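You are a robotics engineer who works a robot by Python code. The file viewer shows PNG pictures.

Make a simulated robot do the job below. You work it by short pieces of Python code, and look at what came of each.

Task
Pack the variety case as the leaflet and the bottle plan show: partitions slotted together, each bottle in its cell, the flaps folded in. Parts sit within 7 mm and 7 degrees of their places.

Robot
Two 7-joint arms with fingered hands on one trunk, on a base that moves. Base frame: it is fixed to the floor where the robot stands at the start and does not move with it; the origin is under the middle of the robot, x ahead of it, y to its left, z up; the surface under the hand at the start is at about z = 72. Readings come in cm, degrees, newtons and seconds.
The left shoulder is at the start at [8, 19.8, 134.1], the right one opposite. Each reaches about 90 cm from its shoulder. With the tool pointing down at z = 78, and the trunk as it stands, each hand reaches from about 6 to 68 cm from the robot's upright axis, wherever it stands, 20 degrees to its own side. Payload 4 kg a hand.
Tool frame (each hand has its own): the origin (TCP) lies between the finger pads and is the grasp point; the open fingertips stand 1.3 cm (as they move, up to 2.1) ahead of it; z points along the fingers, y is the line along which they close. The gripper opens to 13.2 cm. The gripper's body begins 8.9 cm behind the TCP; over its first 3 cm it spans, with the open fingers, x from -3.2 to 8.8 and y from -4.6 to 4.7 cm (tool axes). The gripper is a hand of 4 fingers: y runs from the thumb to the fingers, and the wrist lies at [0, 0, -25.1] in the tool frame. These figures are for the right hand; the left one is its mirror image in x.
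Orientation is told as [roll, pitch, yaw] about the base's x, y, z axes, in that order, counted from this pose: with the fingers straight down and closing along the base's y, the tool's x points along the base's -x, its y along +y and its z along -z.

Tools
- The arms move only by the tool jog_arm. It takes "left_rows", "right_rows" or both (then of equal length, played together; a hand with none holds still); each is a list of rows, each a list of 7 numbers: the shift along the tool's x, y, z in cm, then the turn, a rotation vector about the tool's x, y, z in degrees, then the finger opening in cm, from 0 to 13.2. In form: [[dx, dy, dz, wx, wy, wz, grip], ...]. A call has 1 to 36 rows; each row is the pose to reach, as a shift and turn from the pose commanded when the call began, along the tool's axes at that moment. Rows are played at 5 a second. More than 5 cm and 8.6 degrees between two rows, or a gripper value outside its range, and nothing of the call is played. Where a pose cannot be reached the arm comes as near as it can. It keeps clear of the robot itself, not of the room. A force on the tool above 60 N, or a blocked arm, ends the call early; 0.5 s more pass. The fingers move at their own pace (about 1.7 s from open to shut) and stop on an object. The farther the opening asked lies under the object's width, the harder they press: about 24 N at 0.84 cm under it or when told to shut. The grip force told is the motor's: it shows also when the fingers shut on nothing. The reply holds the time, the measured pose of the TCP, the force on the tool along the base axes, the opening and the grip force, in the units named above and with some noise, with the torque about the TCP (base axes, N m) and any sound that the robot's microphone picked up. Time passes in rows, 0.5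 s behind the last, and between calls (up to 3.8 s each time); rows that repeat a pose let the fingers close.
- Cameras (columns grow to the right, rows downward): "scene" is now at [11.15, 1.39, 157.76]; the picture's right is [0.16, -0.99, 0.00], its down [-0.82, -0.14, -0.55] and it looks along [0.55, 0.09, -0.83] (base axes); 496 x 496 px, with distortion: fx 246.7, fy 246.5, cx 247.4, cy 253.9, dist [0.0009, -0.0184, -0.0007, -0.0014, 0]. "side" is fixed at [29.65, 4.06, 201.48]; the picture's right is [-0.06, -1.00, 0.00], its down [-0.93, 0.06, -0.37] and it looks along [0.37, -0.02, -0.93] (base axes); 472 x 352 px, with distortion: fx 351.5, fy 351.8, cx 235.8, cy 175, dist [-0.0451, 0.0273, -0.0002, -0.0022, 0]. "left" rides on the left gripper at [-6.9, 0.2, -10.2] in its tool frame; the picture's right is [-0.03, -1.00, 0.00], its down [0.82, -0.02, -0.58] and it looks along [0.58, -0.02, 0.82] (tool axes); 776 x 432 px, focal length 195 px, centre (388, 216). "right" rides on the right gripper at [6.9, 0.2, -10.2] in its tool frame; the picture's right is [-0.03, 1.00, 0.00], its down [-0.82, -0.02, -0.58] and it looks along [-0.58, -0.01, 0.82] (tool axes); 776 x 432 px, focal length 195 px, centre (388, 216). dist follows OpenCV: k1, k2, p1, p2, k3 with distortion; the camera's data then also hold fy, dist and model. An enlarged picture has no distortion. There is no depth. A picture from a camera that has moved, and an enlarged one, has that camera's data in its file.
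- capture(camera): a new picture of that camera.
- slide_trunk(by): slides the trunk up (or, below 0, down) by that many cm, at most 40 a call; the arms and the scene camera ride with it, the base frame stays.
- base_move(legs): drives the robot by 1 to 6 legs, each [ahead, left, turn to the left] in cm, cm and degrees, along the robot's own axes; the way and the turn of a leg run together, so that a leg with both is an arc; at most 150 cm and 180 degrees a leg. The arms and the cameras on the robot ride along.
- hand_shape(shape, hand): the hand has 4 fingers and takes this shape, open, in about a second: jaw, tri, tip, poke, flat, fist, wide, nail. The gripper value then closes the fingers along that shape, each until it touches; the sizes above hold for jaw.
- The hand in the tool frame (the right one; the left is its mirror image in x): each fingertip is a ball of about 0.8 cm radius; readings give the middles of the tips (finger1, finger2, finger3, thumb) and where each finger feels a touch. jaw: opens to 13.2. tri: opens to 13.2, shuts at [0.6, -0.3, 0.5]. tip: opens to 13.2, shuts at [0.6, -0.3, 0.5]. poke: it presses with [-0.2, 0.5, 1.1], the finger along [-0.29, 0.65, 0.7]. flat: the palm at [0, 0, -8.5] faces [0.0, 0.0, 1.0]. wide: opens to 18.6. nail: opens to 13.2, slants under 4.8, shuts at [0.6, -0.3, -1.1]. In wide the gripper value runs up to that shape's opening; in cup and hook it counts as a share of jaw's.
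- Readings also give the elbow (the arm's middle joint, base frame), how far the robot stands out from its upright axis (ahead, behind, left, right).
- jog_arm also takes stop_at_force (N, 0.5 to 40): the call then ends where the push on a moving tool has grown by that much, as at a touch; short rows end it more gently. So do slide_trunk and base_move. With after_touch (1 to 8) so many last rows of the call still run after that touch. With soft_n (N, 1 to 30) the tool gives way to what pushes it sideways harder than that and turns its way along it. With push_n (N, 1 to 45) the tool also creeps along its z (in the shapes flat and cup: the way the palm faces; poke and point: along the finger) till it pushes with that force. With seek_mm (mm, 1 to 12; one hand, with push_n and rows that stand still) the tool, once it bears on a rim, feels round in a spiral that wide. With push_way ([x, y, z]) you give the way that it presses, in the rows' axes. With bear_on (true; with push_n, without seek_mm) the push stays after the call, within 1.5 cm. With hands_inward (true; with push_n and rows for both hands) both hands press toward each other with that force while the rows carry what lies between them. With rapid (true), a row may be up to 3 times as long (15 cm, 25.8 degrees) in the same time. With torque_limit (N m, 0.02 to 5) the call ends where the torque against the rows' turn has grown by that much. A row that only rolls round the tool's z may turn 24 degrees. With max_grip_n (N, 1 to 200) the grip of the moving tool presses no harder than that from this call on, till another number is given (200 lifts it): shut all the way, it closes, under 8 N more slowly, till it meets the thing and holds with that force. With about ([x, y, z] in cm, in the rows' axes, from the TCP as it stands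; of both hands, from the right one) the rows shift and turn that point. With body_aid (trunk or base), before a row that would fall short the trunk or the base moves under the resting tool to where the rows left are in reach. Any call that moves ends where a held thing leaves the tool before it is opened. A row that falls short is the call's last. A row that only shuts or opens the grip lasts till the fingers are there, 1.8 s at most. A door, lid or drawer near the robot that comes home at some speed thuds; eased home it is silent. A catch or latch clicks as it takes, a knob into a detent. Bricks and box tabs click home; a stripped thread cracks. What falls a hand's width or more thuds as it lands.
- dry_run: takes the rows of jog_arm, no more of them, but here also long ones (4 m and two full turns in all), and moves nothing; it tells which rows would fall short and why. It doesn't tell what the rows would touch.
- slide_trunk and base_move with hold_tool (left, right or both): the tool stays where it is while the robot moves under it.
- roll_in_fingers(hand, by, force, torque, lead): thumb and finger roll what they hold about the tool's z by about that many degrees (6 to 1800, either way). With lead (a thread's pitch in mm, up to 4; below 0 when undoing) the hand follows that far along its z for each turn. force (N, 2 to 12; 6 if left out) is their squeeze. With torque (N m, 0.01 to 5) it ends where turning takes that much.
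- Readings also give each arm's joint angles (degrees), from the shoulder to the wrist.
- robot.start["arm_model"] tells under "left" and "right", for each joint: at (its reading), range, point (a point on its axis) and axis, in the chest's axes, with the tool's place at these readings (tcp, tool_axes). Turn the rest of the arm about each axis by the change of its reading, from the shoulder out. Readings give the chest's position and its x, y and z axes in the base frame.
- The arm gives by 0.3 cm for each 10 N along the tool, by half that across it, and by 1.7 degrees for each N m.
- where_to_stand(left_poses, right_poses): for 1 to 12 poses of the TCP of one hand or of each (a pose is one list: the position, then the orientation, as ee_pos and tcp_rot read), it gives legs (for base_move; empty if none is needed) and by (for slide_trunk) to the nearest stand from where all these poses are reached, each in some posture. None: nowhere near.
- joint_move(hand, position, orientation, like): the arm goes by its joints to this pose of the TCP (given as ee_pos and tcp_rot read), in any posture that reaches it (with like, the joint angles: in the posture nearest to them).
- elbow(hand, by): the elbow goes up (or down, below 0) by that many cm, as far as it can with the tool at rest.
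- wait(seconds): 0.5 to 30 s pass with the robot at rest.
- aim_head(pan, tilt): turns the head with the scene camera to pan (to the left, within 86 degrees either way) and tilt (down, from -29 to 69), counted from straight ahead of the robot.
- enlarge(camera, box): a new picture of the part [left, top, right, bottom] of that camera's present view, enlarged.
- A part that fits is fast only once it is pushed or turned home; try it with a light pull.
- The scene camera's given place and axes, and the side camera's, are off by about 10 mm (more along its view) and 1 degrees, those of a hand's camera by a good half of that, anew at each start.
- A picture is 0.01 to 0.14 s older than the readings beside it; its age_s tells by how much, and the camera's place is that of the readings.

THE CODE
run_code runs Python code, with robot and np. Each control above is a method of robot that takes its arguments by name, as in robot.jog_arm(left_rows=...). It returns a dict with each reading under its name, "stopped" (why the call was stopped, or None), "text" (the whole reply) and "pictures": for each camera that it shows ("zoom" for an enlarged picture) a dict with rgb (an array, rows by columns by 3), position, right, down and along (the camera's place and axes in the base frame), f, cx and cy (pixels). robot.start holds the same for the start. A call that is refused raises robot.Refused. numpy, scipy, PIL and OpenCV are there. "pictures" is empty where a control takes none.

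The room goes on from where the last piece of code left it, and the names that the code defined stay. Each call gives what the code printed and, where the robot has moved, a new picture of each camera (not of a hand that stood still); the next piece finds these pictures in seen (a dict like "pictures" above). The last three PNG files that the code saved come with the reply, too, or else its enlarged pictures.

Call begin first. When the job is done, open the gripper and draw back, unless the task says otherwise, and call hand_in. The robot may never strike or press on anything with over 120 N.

Request:
begin()

```text
The code runs in /workdir/runs/start0.
clock: 0.0
left_ee_pos: [32.66, 50.83, 100.46]
left_tcp_rot: [0.0, 0.2, 0.0]
left_ft_force: [0.2, 0.4, 0.6]
left_moment: [-0.02, 0.0, 0.01]
left_width: 13.16
left_gripper_force: 0.1
left_shape: jaw
left_fingertips: [[-1.8, 7.35, 0.5], [1.79, 7.38, 0.53], [1.86, -7.37, 0.51], [-1.82, -7.45, 0.49]]
left_joint angles: [51.7, -20.1, 84.7, 53.5, 105.9, 163.9, 144.1]
left_elbow: [14.96, 28.03, 114.24]
right_ee_pos: [57.53, -20.45, 100.42]
right_tcp_rot: [0.0, 0.0, 0.0]
right_ft_force: [0.8, 0.5, 0.3]
right_moment: [0.0, -0.01, 0.01]
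right_width: 13.19
right_gripper_force: 0.0
right_shape: jaw
right_fingertips: [[1.84, 7.39, 0.48], [-1.7, 7.41, 0.48], [-1.8, -7.48, 0.45], [1.79, -7.48, 0.48]]
right_joint angles: [0.9, 12.8, 53.9, 51.5, 105.7, 164.0, 14.8]
right_elbow: [28.74, -20.21, 114.4]
trunk travel left (down, up): [-75.1, 8.9]
robot x, y, heading: [-0.26, -0.37, 0.1]
stands out: [62.9, 27.5, 59.2, 28.8]
chest position: [0.36, 0.01, 134.12]
chest axes: [[1.0, 0.0, -0.0021], [0.0, 1.0, -0.0007], [0.0021, 0.0007, 1.0]]
head pan, tilt: [9.4, 56.2]
at 0 s; pictures: scene, right, left, side
```

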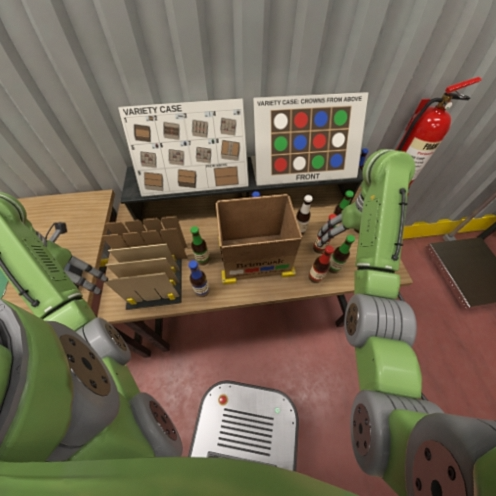

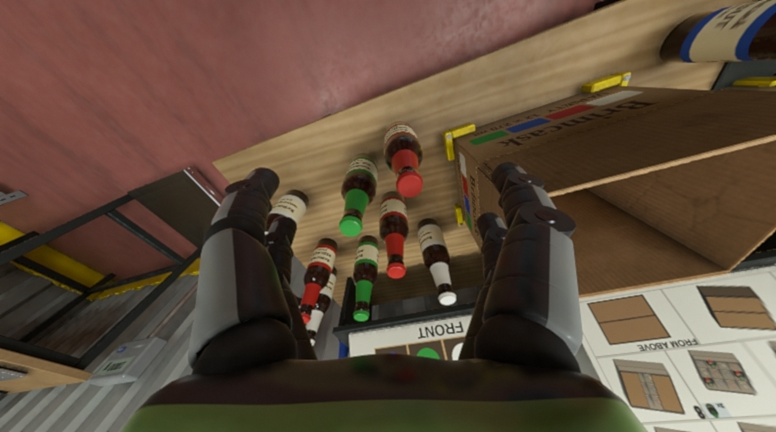

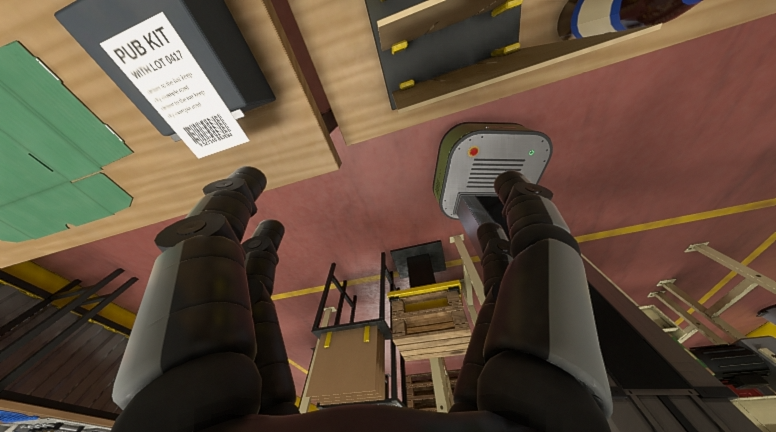

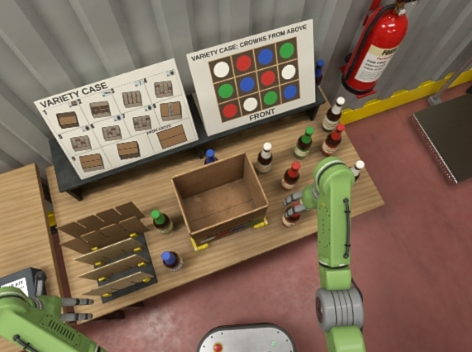

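```python
from PIL import Image
import os, json
print(robot.start.keys())
print(robot.start['arm_model'])
def save(p,name,scale=1):
    im=Image.fromarray(p['rgb'] if isinstance(p,dict) else p)
    if scale!=1: im=im.resize((int(im.width*scale),int(im.height*scale)),Image.LANCZOS)
    im.save(name)
r=robot.enlarge(camera='scene',box=[115,90,255,205]); z=r['pictures']['zoom']; save(z,'a.png'); print(z['rgb'].shape, {k:v for k,v in z.items() if k!='rgb'})
r=robot.enlarge(camera='scene',box=[250,85,375,195]); save(r['pictures']['zoom'],'b.png')
r=robot.enlarge(camera='side',box=[30,50,200,185]); save(r['pictures']['zoom'],'c.png')
```

```text
dict_keys(['stopped', 'text', 'clock', 'left_ee_pos', 'left_tcp_rot', 'left_ft_force', 'left_moment', 'left_width', 'left_gripper_force', 'left_shape', 'left_fingertips', 'left_joint angles', 'left_elbow', 'right_ee_pos', 'right_tcp_rot', 'right_ft_force', 'right_moment', 'right_width', 'right_gripper_force', 'right_shape', 'right_fingertips', 'right_joint angles', 'right_elbow', 'trunk travel left (down, up)', 'robot x, y, heading', 'stands out', 'chest position', 'chest axes', 'head pan, tilt', 'pictures', 'arm_model'])
{'left': {'at': [51.7, -20.08, 84.71, 53.46, 105.86, 163.88, 144.12], 'range': [[-107.0, 107.0], [-66.0, 124.0], [-26.0, 95.0], [2.0, 147.0], [-164.0, 164.0], [-164.0, 164.0], [-172.0, 172.0]], 'point': [[7.7, 19.65, 10.05], [7.72, 19.66, 0.04], [4.18, 15.15, -15.74], [14.54, 28.27, -19.65], [20.93, 36.36, -18.21], [32.25, 50.72, -8.41], [32.28, 50.72, -15.41]], 'axis': [[-0.0021, -0.0007, 1.0], [0.7848, -0.6197, 0.0012], [0.7848, -0.6197, 0.0012], [0.7848, -0.6197, 0.0012], [-0.5457, -0.692, -0.4725], [-0.7033, -0.5078, 0.4975], [-0.0032, -0.0008, 1.0]], 'slides': [False, False, False, False, False, False, False], 'tcp':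 [32.34, 50.74, -33.54], 'tool_axes': [[-1.0, 0.0001, -0.0032], [0.0001, 1.0, 0.0008], [0.0032, 0.0008, -1.0]]}, 'right': {'at': [0.94, 12.77, 53.91, 51.49, 105.7, 164.02, 14.76], 'range': [[-107.0, 107.0], [-66.0, 124.0], [-26.0, 95.0], [2.0, 147.0], [-164.0, 164.0], [-164.0, 164.0], [-172.0, 172.0]], 'point': [[7.7, -19.85, 10.02], [7.72, -19.85, 0.02], [11.46, -19.89, -16.35], [28.32, -20.17, -19.66], [38.62, -20.34, -18.2], [56.89, -20.65, -8.37], [56.91, -20.64, -15.37]], 'axis': [[0.0021, 0.0007, -1.0], [-0.0164, -0.9999, -0.0007], [-0.0164, -0.9999, -0.0007], [-0.0164, -0.9999, -0.0007], [0.8804, -0.0148, 0.4739], [0.8393, 0.2209, -0.4968], [0.0037, 0.001, -1.0]], 'slides': [False, False, False, False, False, False, False], 'tcp': [56.98, -20.62, -33.5], 'tool_axes': [[-1.0, 0.0002, -0.0037], [0.0002, 1.0, 0.001], [0.0037, 0.001, -1.0]]}}
(496, 496, 3) {'position': array([ 11.15,   1.39, 157.76]), 'right': array([ 1.627e-01, -9.867e-01,  3.000e-04]), 'down': array([-0.8215, -0.1356, -0.5538]), 'along': array([ 0.5465,  0.0898, -0.8326]), 'f': 868.6, 'cx': 468.6, 'cy': 624.6, 'age_s': 0.025}
at 0 s; pictures: a.png, b.png, c.png
```

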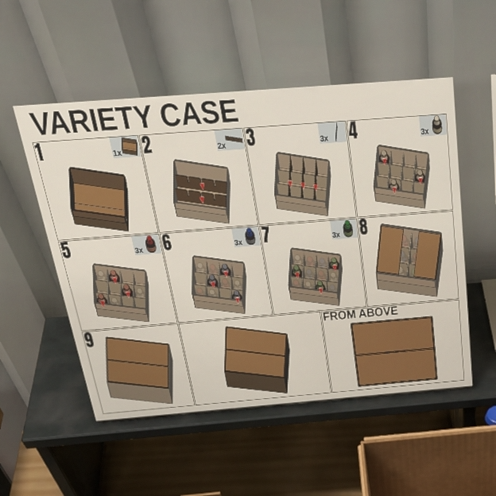

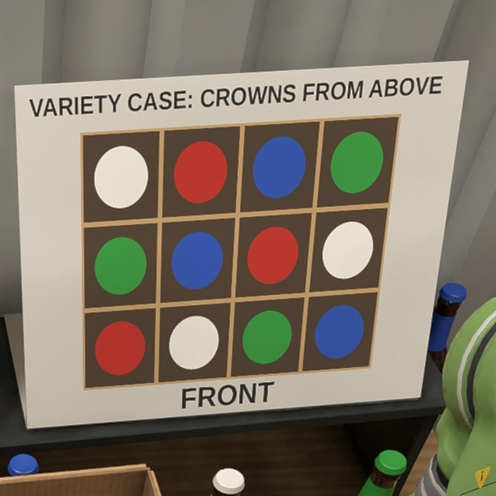

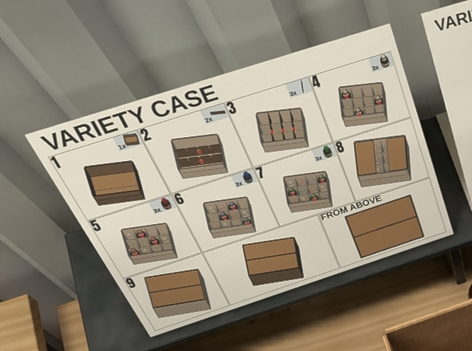

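```python
r=robot.enlarge(camera='scene',box=[120,118,190,188]); save(r['pictures']['zoom'],'a.png',2)
r=robot.enlarge(camera='scene',box=[180,105,250,175]); save(r['pictures']['zoom'],'b.png',2)
r=robot.enlarge(camera='scene',box=[135,135,255,205]); save(r['pictures']['zoom'],'c.png',2)
```

```text
at 0 s; pictures: a.png, b.png, c.png
```

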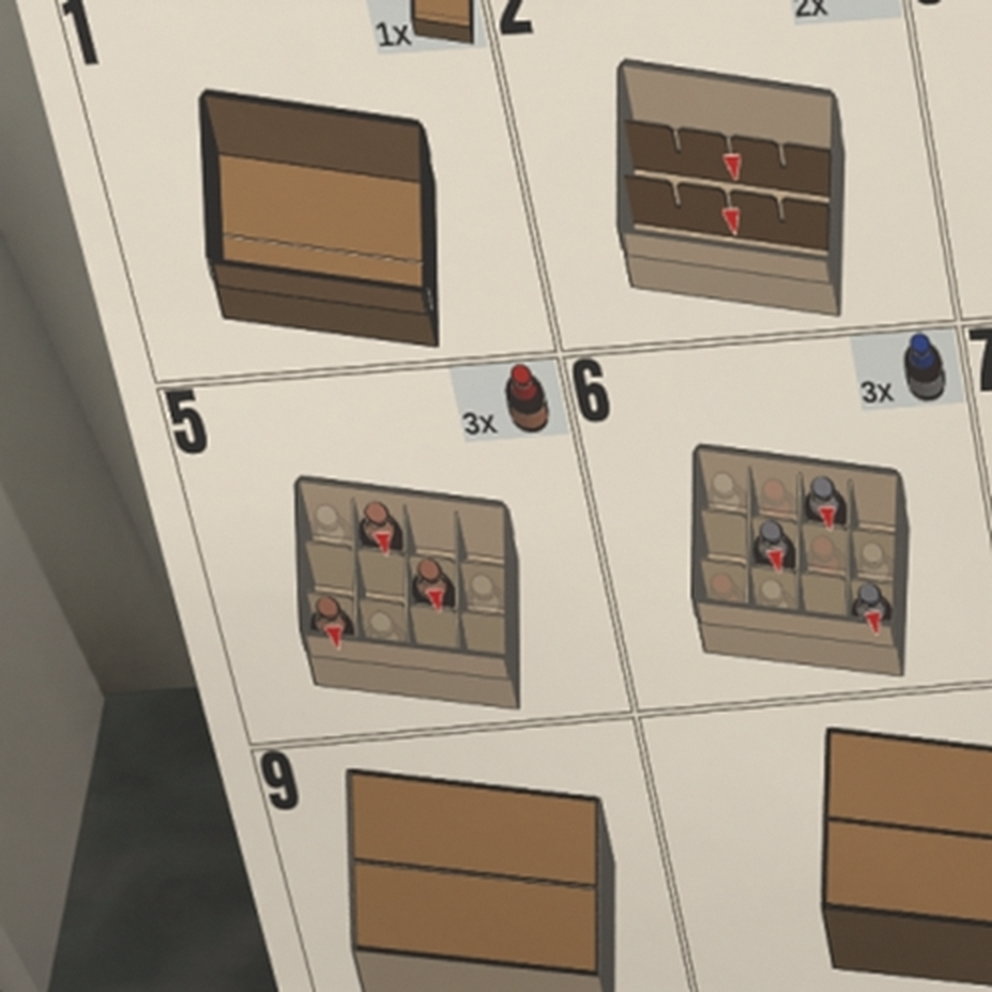

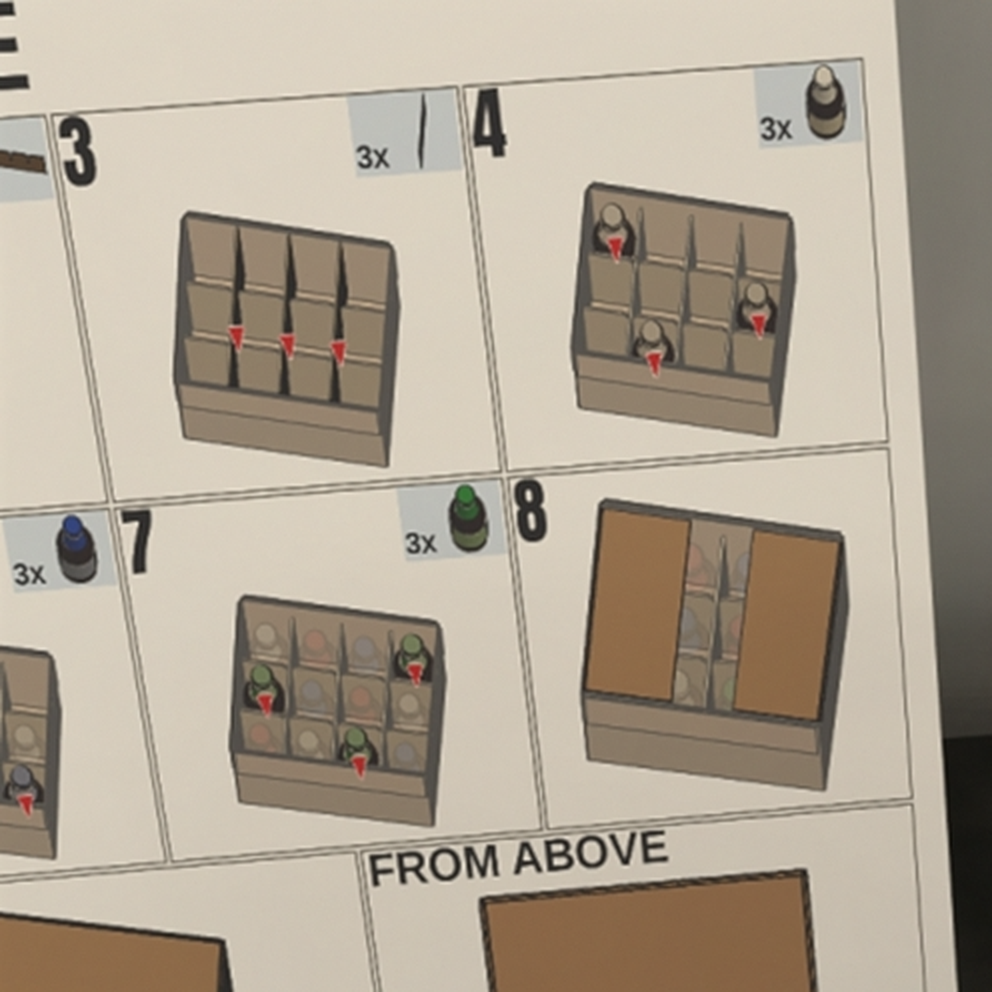

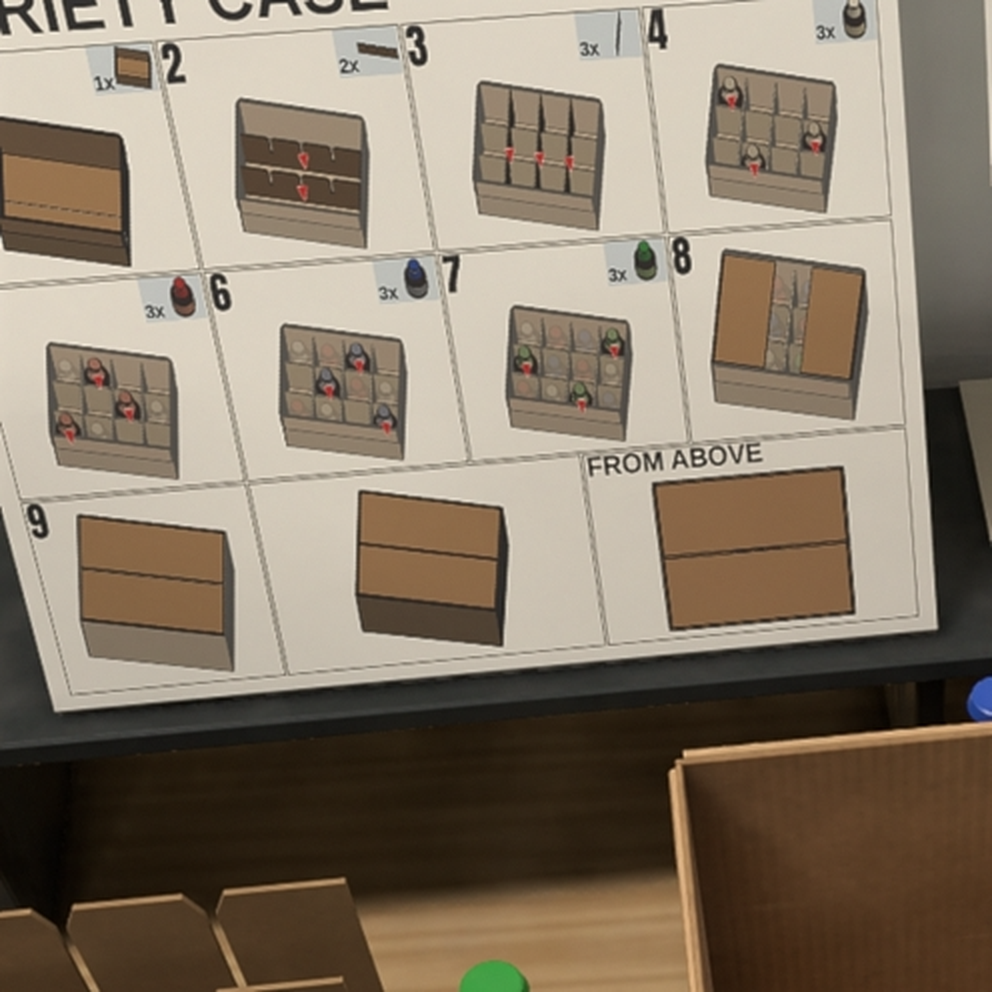

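```python
r=robot.enlarge(camera='scene',box=[95,205,215,325]); save(r['pictures']['zoom'],'a.png',2)
r=robot.enlarge(camera='scene',box=[200,180,320,300]); save(r['pictures']['zoom'],'b.png',2)
r=robot.enlarge(camera='side',box=[45,185,205,305]); save(r['pictures']['zoom'],'c.png',2)
```

```text
at 0 s; pictures: a.png, b.png, c.png
```

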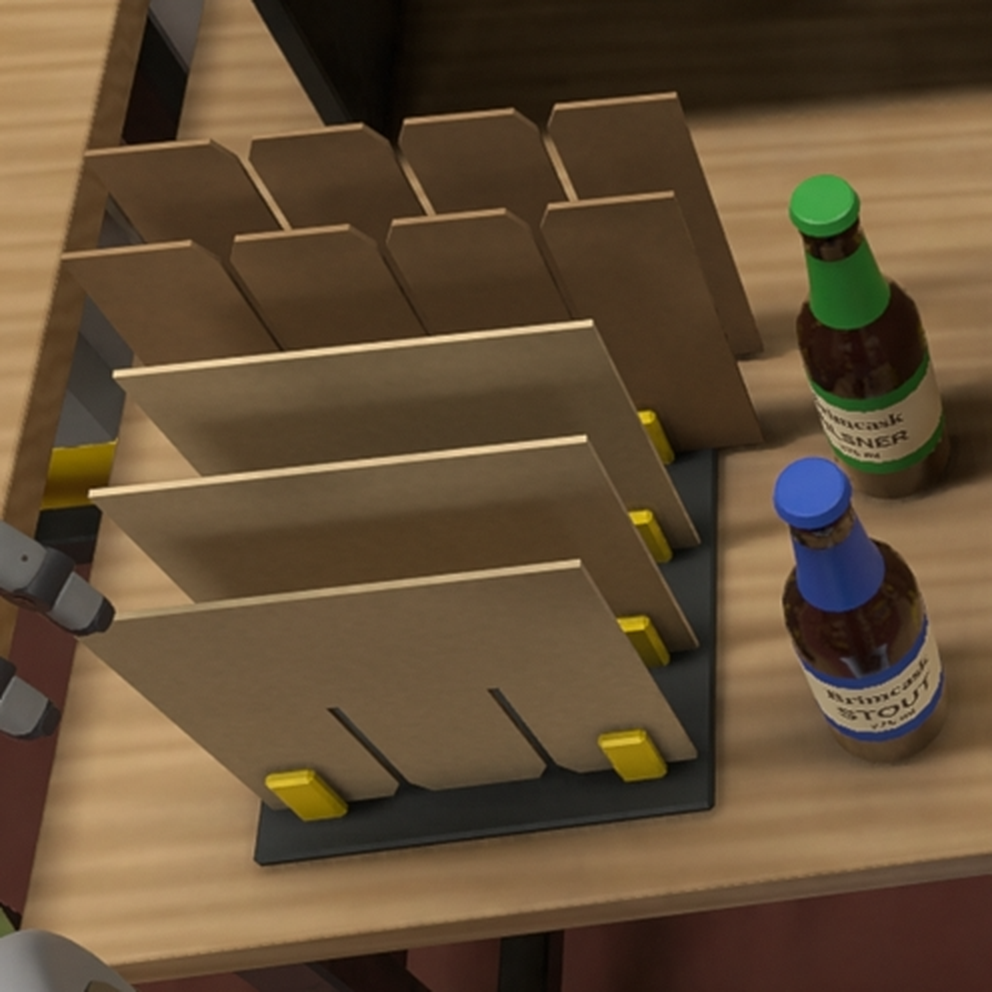

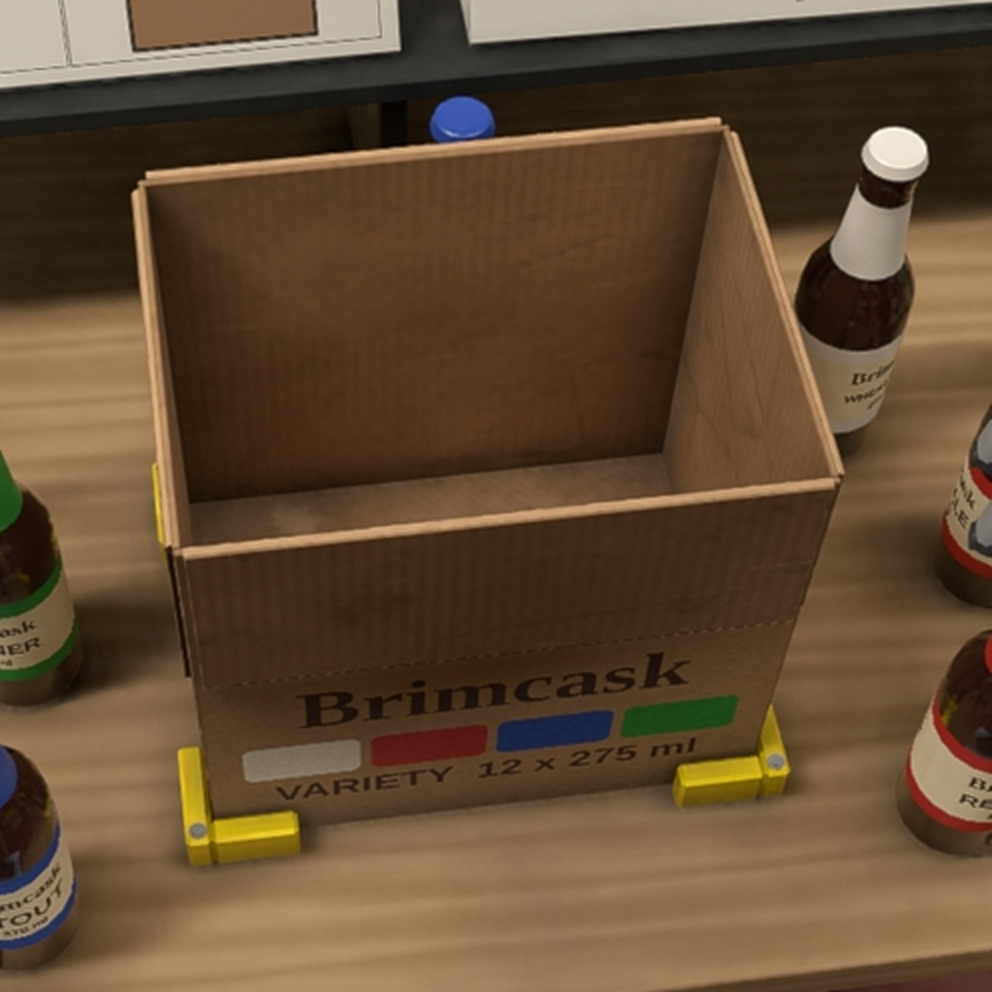

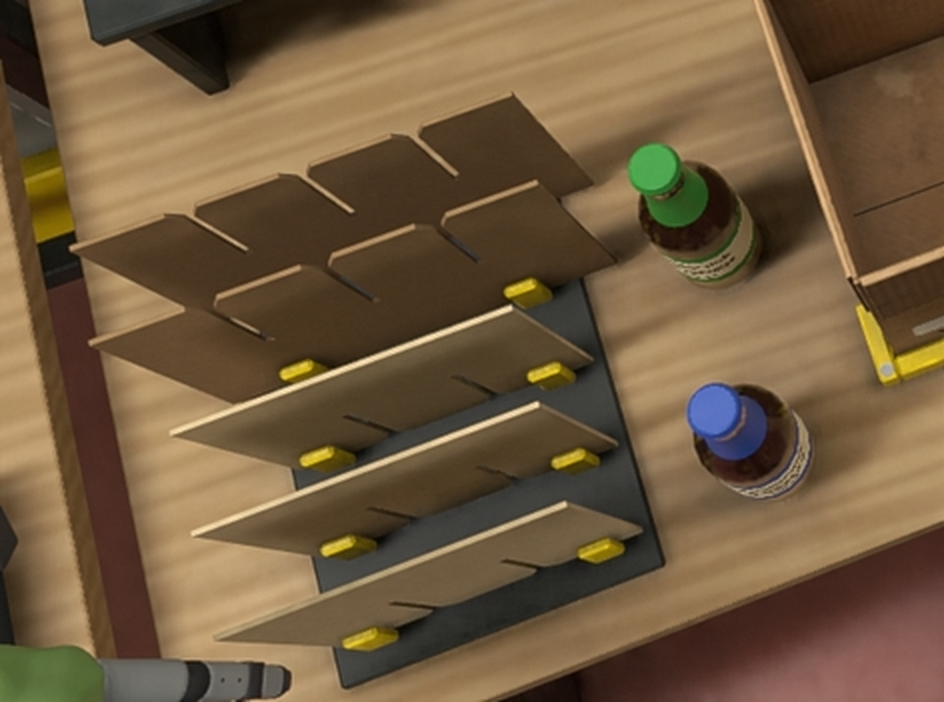

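```python
r=robot.enlarge(camera='side',box=[160,145,290,255]); save(r['pictures']['zoom'],'a.png',2.5)
r=robot.enlarge(camera='side',box=[245,50,400,240]); save(r['pictures']['zoom'],'b.png',2.5)
r=robot.enlarge(camera='right',box=[230,80,530,360]); save(r['pictures']['zoom'],'c.png',1.5)
print({k:v for k,v in robot.start['pictures']['scene'].items() if k!='rgb'})
print({k:v for k,v in robot.start['pictures']['side'].items() if k!='rgb'})
print({k:v for k,v in robot.start['pictures']['left'].items() if k!='rgb'})
print({k:v for k,v in robot.start['pictures']['right'].items() if k!='rgb'})
import time
```

```text
{'position': array([ 11.15,   1.39, 157.76]), 'right': array([ 1.627e-01, -9.867e-01,  3.000e-04]), 'down': array([-0.8215, -0.1356, -0.5538]), 'along': array([ 0.5465,  0.0898, -0.8326]), 'f': 246.7, 'cx': 247.4, 'cy': 253.9, 'fy': 246.5, 'dist': array([ 0.0009, -0.0184, -0.0007, -0.0014,  0.    ]), 'model': 'radial', 'age_s': 0.025}
{'position': array([ 29.65,   4.06, 201.48]), 'right': array([-0.0602, -0.9982,  0.    ]), 'down': array([-0.9287,  0.056 , -0.3665]), 'along': array([ 0.3658, -0.022 , -0.9304]), 'f': 351.5, 'cx': 235.8, 'cy': 175.0, 'fy': 351.8, 'dist': array([-0.0451,  0.0273, -0.0002, -0.0022,  0.    ]), 'model': 'radial', 'age_s': 0.067}
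{'position': array([ 39.72,  50.96, 110.47]), 'right': array([ 2.530e-02, -9.997e-01, -1.000e-04]), 'down': array([-0.8165, -0.0207,  0.577 ]), 'along': array([-0.5768, -0.0145, -0.8167]), 'f': 195.0, 'cx': 388.0, 'cy': 216.0, 'age_s': 0.02}
{'position': array([ 50.62, -20.31, 110.52]), 'right': array([ 0.0253,  0.9997, -0.0015]), 'down': array([ 0.8158, -0.0198,  0.5781]), 'along': array([ 0.5779, -0.0158, -0.816 ]), 'f': 195.0, 'cx': 388.0, 'cy': 216.0, 'age_s': 0.015}
at 0 s; pictures: a.png, b.png, c.png
```

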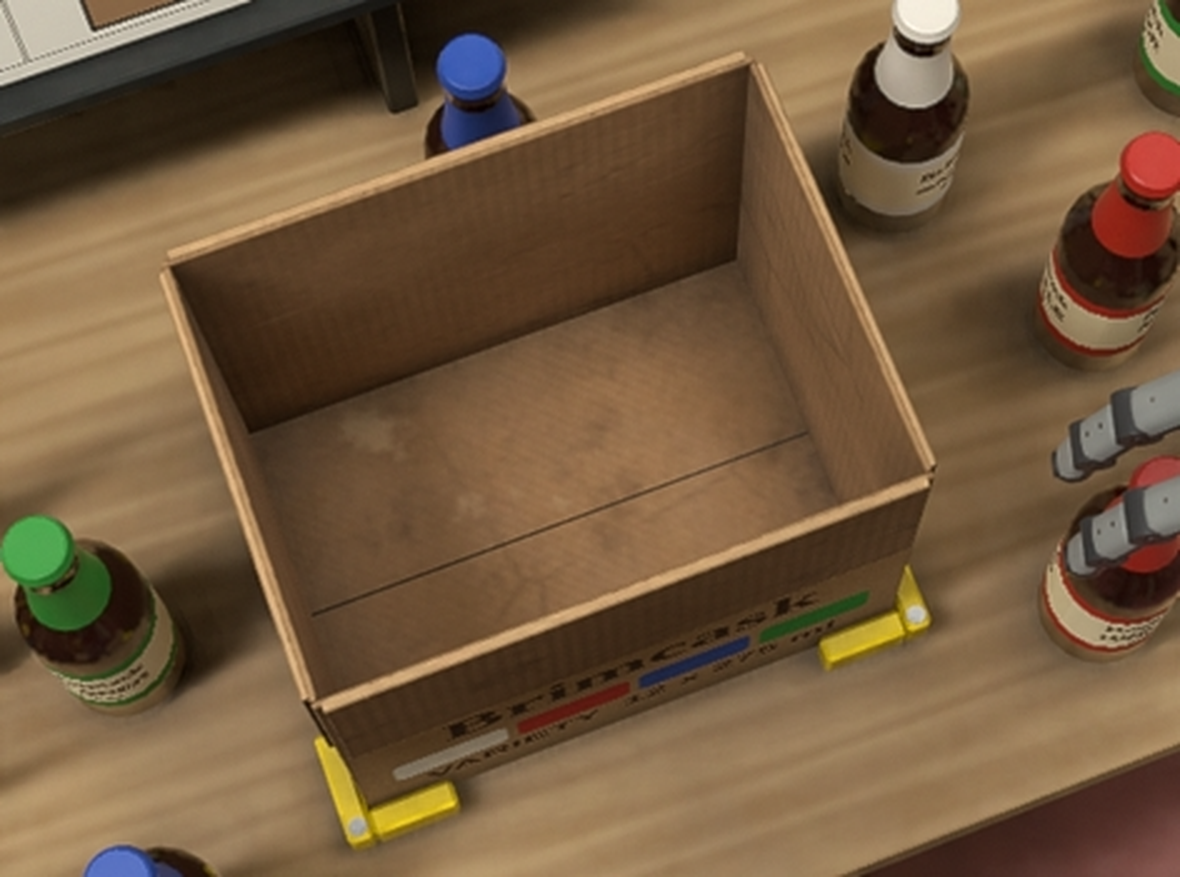

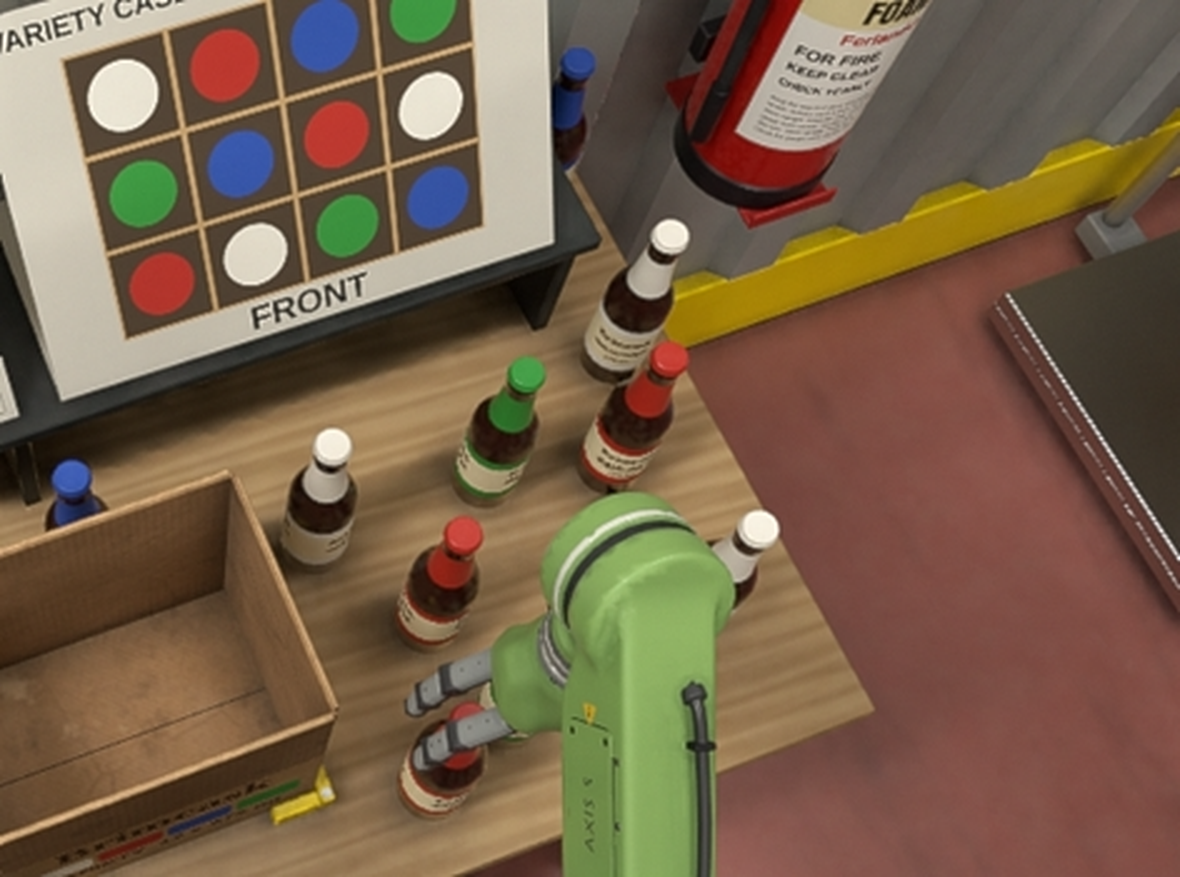

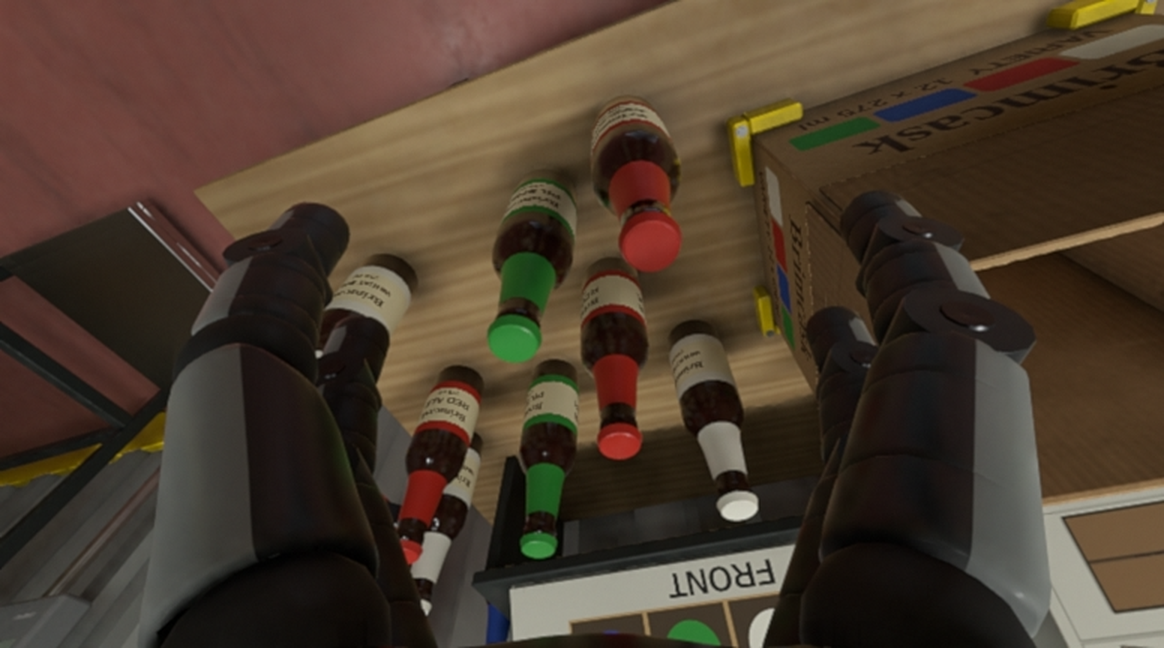

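```python
import cv2
from scipy.spatial.transform import Rotation as Rot
from PIL import ImageDraw
np.set_printoptions(precision=2,suppress=True,linewidth=160)
P={}
def Z(cam,box,name,scale=2,key=None):
    r=robot.enlarge(camera=cam,box=[int(b) for b in box]); z=dict(r['pictures']['zoom'])
    im=Image.fromarray(z['rgb']); W,H=im.size
    im=im.resize((int(round(W*scale)),int(round(H*scale))),Image.LANCZOS)
    z['rgb']=np.array(im); z['f']=z['f']*scale; z['cx']=(z['cx']+0.5)*scale-0.5; z['cy']=(z['cy']+0.5)*scale-0.5
    if 'fy' in z: z['fy']*=scale
    z['cam']=cam
    P[key or name]=z
    if name: im.save(name+'.png')
    return z
def ray(p,u,v):
    if isinstance(p,str): p=P[p]
    if 'dist' in p and p['dist'] is not None:
        K=np.array([[p['f'],0,p['cx']],[0,p.get('fy',p['f']),p['cy']],[0,0,1]])
        x,y=cv2.undistortPoints(np.array([[[u,v]]],float),K,np.array(p['dist']))[0,0]
    else: x=(u-p['cx'])/p['f']; y=(v-p['cy'])/p.get('fy',p['f'])
    d=np.array(p['along'])+x*np.array(p['right'])+y*np.array(p['down'])
    return np.array(p['position'],float),d/np.linalg.norm(d)
def proj(p,X):
    if isinstance(p,str): p=P[p]
    X=np.atleast_2d(np.array(X,float))-p['position']
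    c=np.stack([X@p['right'],X@p['down'],X@p['along']],1)
    if 'dist' in p and p['dist'] is not None:
        K=np.array([[p['f'],0,p['cx']],[0,p.get('fy',p['f']),p['cy']],[0,0,1]])
        return cv2.projectPoints(c,np.zeros(3),np.zeros(3),K,np.array(p['dist']))[0][:,0]
    return np.stack([p['cx']+p['f']*c[:,0]/c[:,2],p['cy']+p.get('fy',p['f'])*c[:,1]/c[:,2]],1)
def onz(p,u,v,z):
    o,d=ray(p,u,v); return o+d*(z-o[2])/d[2]
def tri(*obs):
    A=np.zeros((3,3));b=np.zeros(3);rs=[]
    for p,u,v in obs:
        o,d=ray(p,u,v);M=np.eye(3)-np.outer(d,d);A+=M;b+=M@o;rs.append((o,M))
    X=np.linalg.solve(A,b)
    return X,[round(float(np.linalg.norm(M@(X-o))),2) for o,M in rs]
Z('scene',[200,180,320,300],None,2,'s_case')
Z('side',[160,145,290,255],None,2.5,'d_case')
Z('scene',[95,205,215,325],None,2,'s_rack')
Z('side',[45,185,205,305],None,2,'d_rack')
Z('side',[245,50,400,240],None,2.5,'d_bot')
Z('right',[230,80,530,360],None,1.5,'r_bot')
for k in P: print(k,P[k]['rgb'].shape)
print('case top corners')
for n,a,b in [('BL',(147,184),(170,264)),('BR',(722,128),(750,63)),('FR',(832,480),(926,474)),('FL',(183,549),(320,705)),('floorBL',(190,503),(249,432)),('floorBR',(664,453),(738,260)),('boltFL',(198,831),(357,827)),('boltFR',(776,761),(916,615)),('bluecap',(462,118),(470,63)),('whitecap',(895,150),(926,12))]:
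    print(n,tri(('s_case',*a),('d_case',*b)))
print('rack')
for n,a,b in [('L1 l',(84,152),(71,248)),('L1 r',(676,94),(513,94)),('L2 l',(62,257),(90,344)),('L2 r',(673,194),(538,182)),('S1 l',(114,373),(171,434)),('S1 r',(592,322),(512,308)),('S2 l',(90,494),(193,535)),('S2 r',(586,438),(538,404)),('S3 r',(579,562),(566,503)),('S3 br',(696,757),(642,529)),('L2 br',(763,441),(617,262)),('green',(824,202),(654,166)),('blue',(812,489),(714,408))]:
    print(n,tri(('s_rack',*a),('d_rack',*b)))
Z('scene',[290,130,420,300],'a',2,'s_bot')
```

```text
s_case (992, 992, 3)
d_case (878, 1180, 3)
s_rack (992, 992, 3)
d_rack (702, 944, 3)
d_bot (878, 1180, 3)
r_bot (648, 1164, 3)
case top corners
BL (array([71.24, 21.88, 96.15]), [0.13, 0.13])
BR (array([78.8 , -1.97, 95.96]), [0.02, 0.02])
FR (array([60.82, -7.65, 95.37]), [0.06, 0.06])
FL (array([52.83, 16.11, 96.46]), [0.06, 0.06])
floorBL (array([71.29, 21.92, 73.55]), [0.11, 0.11])
floorBR (array([78.77, -1.97, 73.27]), [0.01, 0.01])
boltFL (array([51.79, 16.96, 75.72]), [0.03, 0.03])
boltFR (array([60.07, -8.78, 75.06]), [0.1, 0.1])
bluecap (array([81.04,  9.72, 92.74]), [0.08, 0.08])
whitecap (array([82.34, -9.96, 92.6 ]), [0.01, 0.01])
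rack
L1 l (array([58.14, 59.13, 92.81]), [0.25, 0.25])
L1 r (array([65.4 , 35.69, 92.75]), [0.14, 0.14])
L2 l (array([52.87, 57.49, 92.7 ]), [0.28, 0.28])
L2 r (array([60.31, 34.17, 92.46]), [0.11, 0.11])
S1 l (array([47.81, 52.59, 92.86]), [0.26, 0.26])
S1 r (array([53.36, 35.17, 92.65]), [0.15, 0.15])
S2 l (array([42.59, 50.95, 92.78]), [0.24, 0.24])
S2 r (array([48.18, 33.59, 92.54]), [0.14, 0.14])
S3 r (array([42.96, 31.93, 92.59]), [0.11, 0.11])
S3 br (array([43.39, 32.01, 74.17]), [0.1, 0.1])
L2 br (array([59.91, 34.02, 74.14]), [0.1, 0.1])
green (array([60.76, 27.77, 92.68]), [0.09, 0.09])
blue (array([47.34, 24.32, 92.69]), [0.06, 0.06])
at 0 s; pictures: a.png
```

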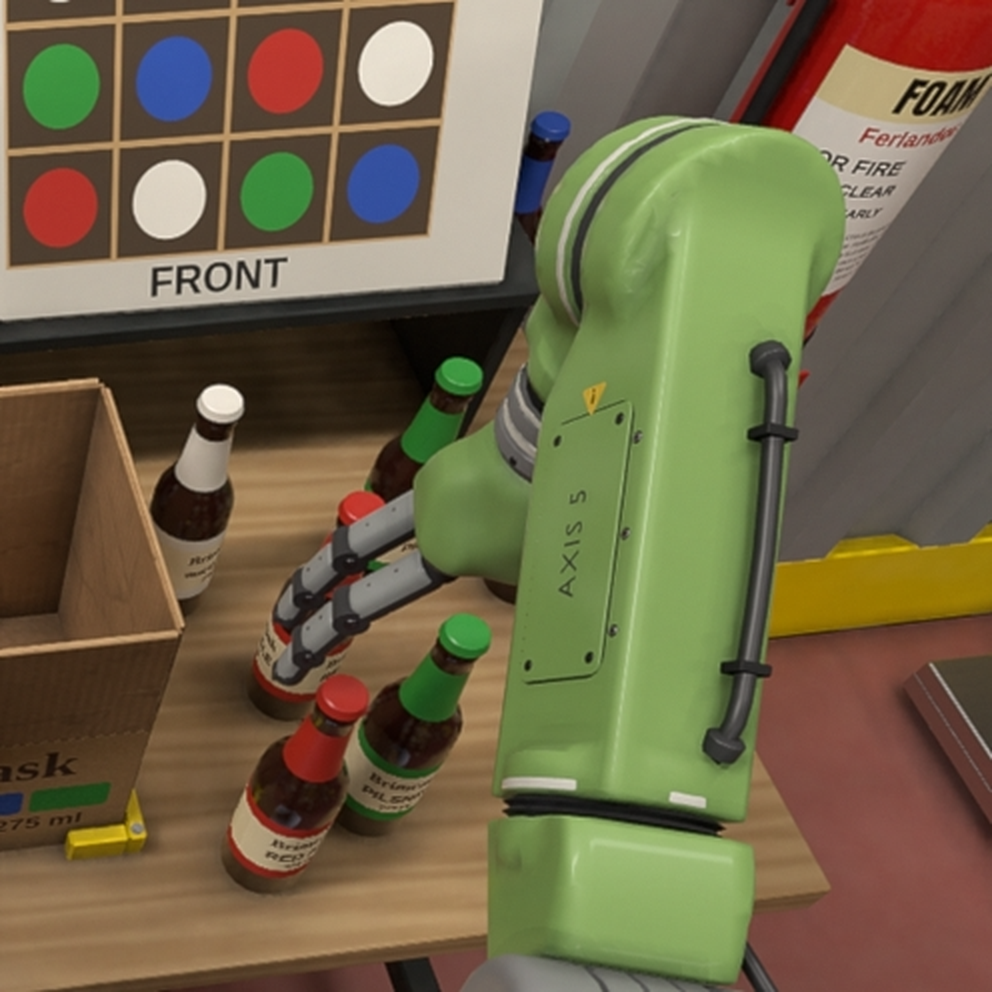

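```python
print('blue far',tri(('s_bot',550,124),('d_bot',576,61)))
print('white near case',tri(('s_bot',220,402),('d_bot',332,445),('r_bot',737,506)))
print('green rear',tri(('s_bot',458,374),('d_bot',526,373),('r_bot',538,546)))
print('red mid',tri(('s_bot',360,508),('d_bot',462,534),('r_bot',619,441)))
print('red front',tri(('s_bot',343,697),('r_bot',650,243)))
print('green front',tri(('s_bot',464,635),('r_bot',514,340)))
for n,uv in [('white rr',(670,236)),('red rr',(669,358)),('white r',(758,528))]: print(n,onz('d_bot',*uv,92.7))
print('table corner',tri(('s_bot',829,888),('d_bot',873,709),('r_bot',194,191)))
print('shelf corner',tri(('d_bot',600,236),('r_bot',473,577)))
print('plan br',tri(('s_bot',503,280),('d_bot',553,243),('r_bot',509,588)))
Z('side',[295,45,345,105],'a',2,'d_blue')
Z('scene',[340,135,390,185],'b',2,'s_blue')
```

```text
blue far (array([117.21, -33.96,  92.23]), [0.2, 0.2])
white near case (array([ 83.94, -10.3 ,  90.38]), [0.49, 0.25, 0.29])
green rear (array([ 89.2 , -26.24,  90.51]), [0.48, 0.34, 0.49])
red mid (array([ 75.96, -19.43,  90.29]), [0.53, 0.27, 0.38])
red front (array([ 60.78, -17.99,  90.87]), [0.43, 0.43])
green front (array([ 69.87, -26.6 ,  86.74]), [0.4, 0.4])
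white rr [ 99.35 -38.52  92.7 ]
red rr [ 88.4  -36.57  92.7 ]
white r [ 73.85 -40.71  92.7 ]
table corner (array([ 64.02, -54.76,  73.5 ]), [0.48, 0.82, 0.84])
shelf corner (array([104.01, -35.71,  85.94]), [0.45, 0.45])
plan br (array([102.49, -30.97,  88.14]), [0.57, 0.49, 0.59])
at 0 s; pictures: a.png, b.png
```

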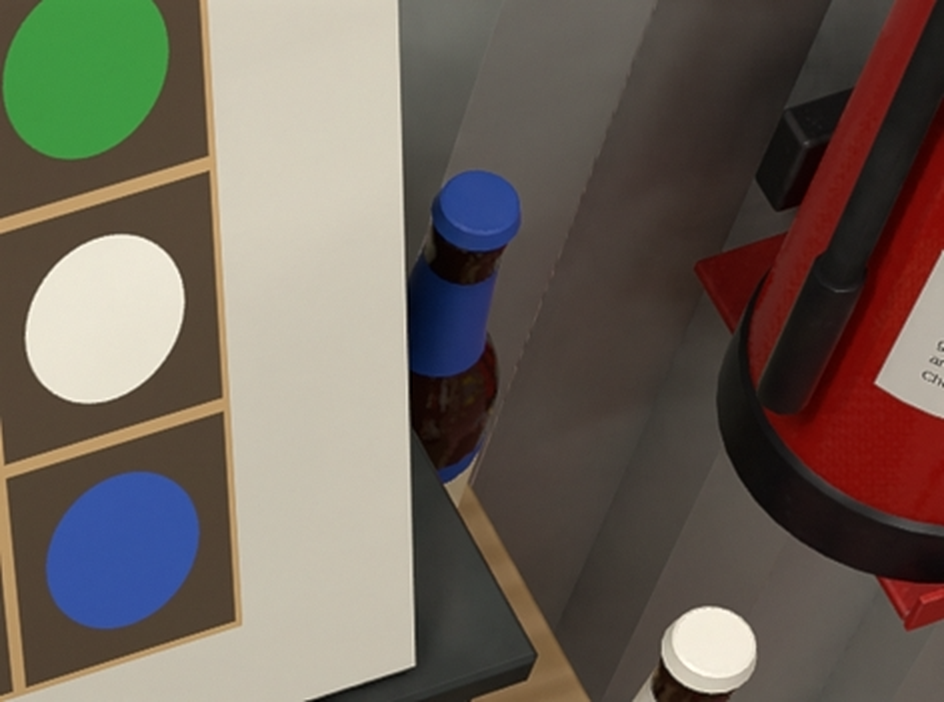

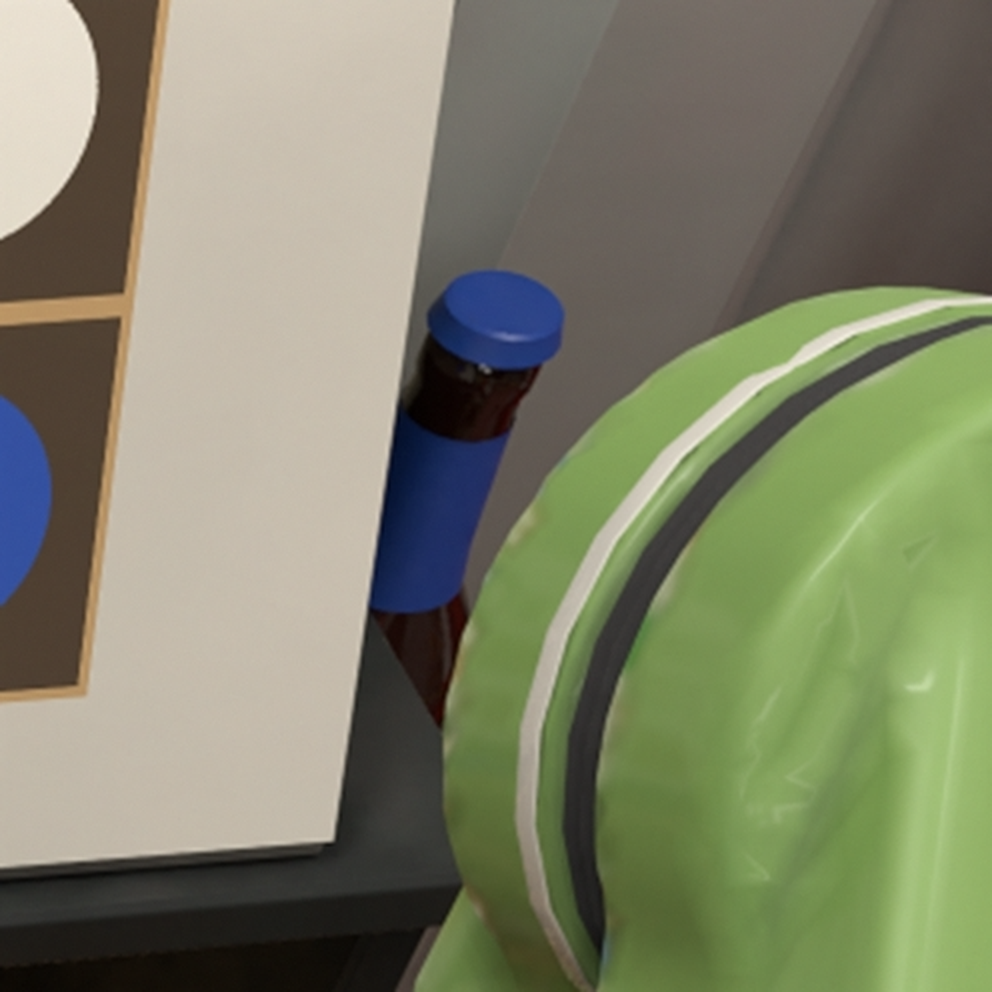

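```python
R0=np.diag([-1.,1,-1])
def rpy2R(rpy): return Rot.from_euler('xyz',rpy,degrees=True).as_matrix()@R0
def R2rpy(R): return Rot.from_matrix(R@R0.T).as_euler('xyz',degrees=True)
S=dict(robot.start)
grip={'left':13.2,'right':13.2}
def upd(r):
    for k,v in r.items():
        if k!='pictures': S[k]=v
    return r
def pose(h): return np.array(S[h+'_ee_pos'],float),rpy2R(S[h+'_tcp_rot'])
def st(h):
    print(h,'pos',np.array(S[h+'_ee_pos']),'rot',np.array(S[h+'_tcp_rot']),'F',np.array(S[h+'_ft_force']),'M',np.array(S[h+'_moment']),'w',S[h+'_width'],'gf',S[h+'_gripper_force'],'q',np.round(S[h+'_joint angles']).astype(int),'stop',S['stopped'])
def mkrows(h,wps,step=4.0,astep=7.0,g=None):
    p0,Rr=pose(h); rows=[]; pp,RR=p0,Rr
    gg=grip[h] if g is None else g
    for wp in wps:
        p=np.array(wp[0],float); R=wp[1] if wp[1] is not None else RR
        if np.shape(R)==(3,): R=rpy2R(R)
        if len(wp)>2 and wp[2] is not None: gg=wp[2]
        rv=Rot.from_matrix(RR.T@R).as_rotvec()
        n=max(1,int(np.ceil(max(np.linalg.norm(p-pp)/step,np.degrees(np.linalg.norm(rv))/astep)-1e-6)))
        for i in range(1,n+1):
            t=i/n; pi=pp+(p-pp)*t; Ri=RR@Rot.from_rotvec(rv*t).as_matrix()
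            rows.append((pi,Ri,gg))
        pp,RR=p,R
    return rows
def torel(h,rows,base=None):
    p0,Rr=base if base is not None else pose(h)
    return [[*map(float,Rr.T@(p-p0)),*map(float,np.degrees(Rot.from_matrix(Rr.T@R).as_rotvec())),float(g)] for p,R,g in rows]
def path(h,wps,step=4.0,astep=7.0,g=None,hold=0,verbose=True,**kw):
    rows=mkrows(h,wps,step,astep,g); rows+=[rows[-1]]*hold
    r=None
    while rows:
        n=len(rows) if len(rows)<=36 else 30
        ch,rows=rows[:n],rows[n:]
        r=upd(robot.jog_arm(**{h+'_rows':torel(h,ch)},**kw)); grip[h]=ch[-1][2]
        if r['stopped']: break
        if rows and np.linalg.norm(pose(h)[0]-ch[-1][0])>1.0: print('off path, halting'); break
    if verbose: st(h)
    if r['stopped'] or 'short' in r['text'] or 'sound' in r['text']:
        print('   >>',' | '.join(l for l in r['text'].split('\n') if not any(l.startswith(k) for k in ('left_','right_','chest','stands','head pan','robot x','trunk travel','clock'))))
    return r
def go(h,p,R=None,**kw): return path(h,[(p,R)],**kw)
def dry(h,wps,step=4.0,astep=7.0):
    rows=mkrows(h,wps,1e3,60)
    r=robot.dry_run(**{h+'_rows':torel(h,rows)}); return r['text']
print(robot.start['text'][-300:])
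for uv in [(243,383),(205,392),(290,395),(192,440),(297,440)]:
    print(uv,[onz(robot.start['pictures']['scene'],*uv,z) for z in (20,30)])
sp=robot.start['pictures']
print('button',tri((sp['scene'],223,400),(sp['left'],473,151),(sp['side'],218,347)))
print('led',tri((sp['scene'],277,410),(sp['left'],531,152)))
print(dry('right',[([57,-20,120],[0,0,0]),([66,7,120],[0,0,17])]))
print(dry('left',[([33,50,120],[0,0,0]),([55,45,120],[0,0,-72])]))
```

```text
right_elbow: [28.74, -20.21, 114.4]
trunk travel left (down, up): [-75.1, 8.9]
robot x, y, heading: [-0.26, -0.37, 0.1]
stands out: [62.9, 27.5, 59.2, 28.8]
chest position: [0.36, 0.01, 134.12]
chest axes: [[1.0, 0.0, -0.0021], [0.0, 1.0, -0.0007], [0.0021, 0.0007, 1.0]]
head pan, tilt: [9.4, 56.2]
(243, 383) [array([24.94,  5.79, 20.  ]), array([23.94,  5.47, 30.  ])]
(205, 392) [array([18.03, 23.45, 20.  ]), array([17.53, 21.84, 30.  ])]
(290, 395) [array([ 23.45, -17.71,  20.  ]), array([ 22.56, -16.33,  30.  ])]
(192, 440) [array([-1.51, 24.34, 20.  ]), array([-0.59, 22.68, 30.  ])]
(297, 440) [array([  6.09, -22.15,  20.  ]), array([  6.46, -20.44,  30.  ])]
button (array([15.48, 13.38, 25.64]), [0.47, 0.54, 0.43])
led (array([ 15.68, -11.33,  26.11]), [0.35, 0.35])
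right hand would fall short: row 1, 2 (row 1: joint 4, 6 at its end (1 is at the shoulder); short by 4.5 cm and 0.0 degrees; another posture of the arm reaches the last pose; with body_aid the robot looks for a place from which the rows are in reach)
right fingertips at the last pose, as now bent (base frame): [[61.9, 13.4, 119.6], [65.3, 14.5, 119.6], [69.6, 0.3, 119.6], [66.2, -0.7, 119.6]]
left hand would fall short: row 1, 2, 3 (row 1: joint 3, 6 at its end (1 is at the shoulder); short by 16.7 cm and 0.0 degrees; the last pose is in reach with the trunk moved by 5.0 cm; with body_aid the robot looks for a place from which the rows are in reach)
left fingertips at the last pose, as now bent (base frame): [[62.5, 45.5, 119.6], [61.4, 49.0, 119.6], [47.3, 44.4, 119.5], [48.4, 41.0, 119.5]]
at 0 s; pictures: scene, side
```

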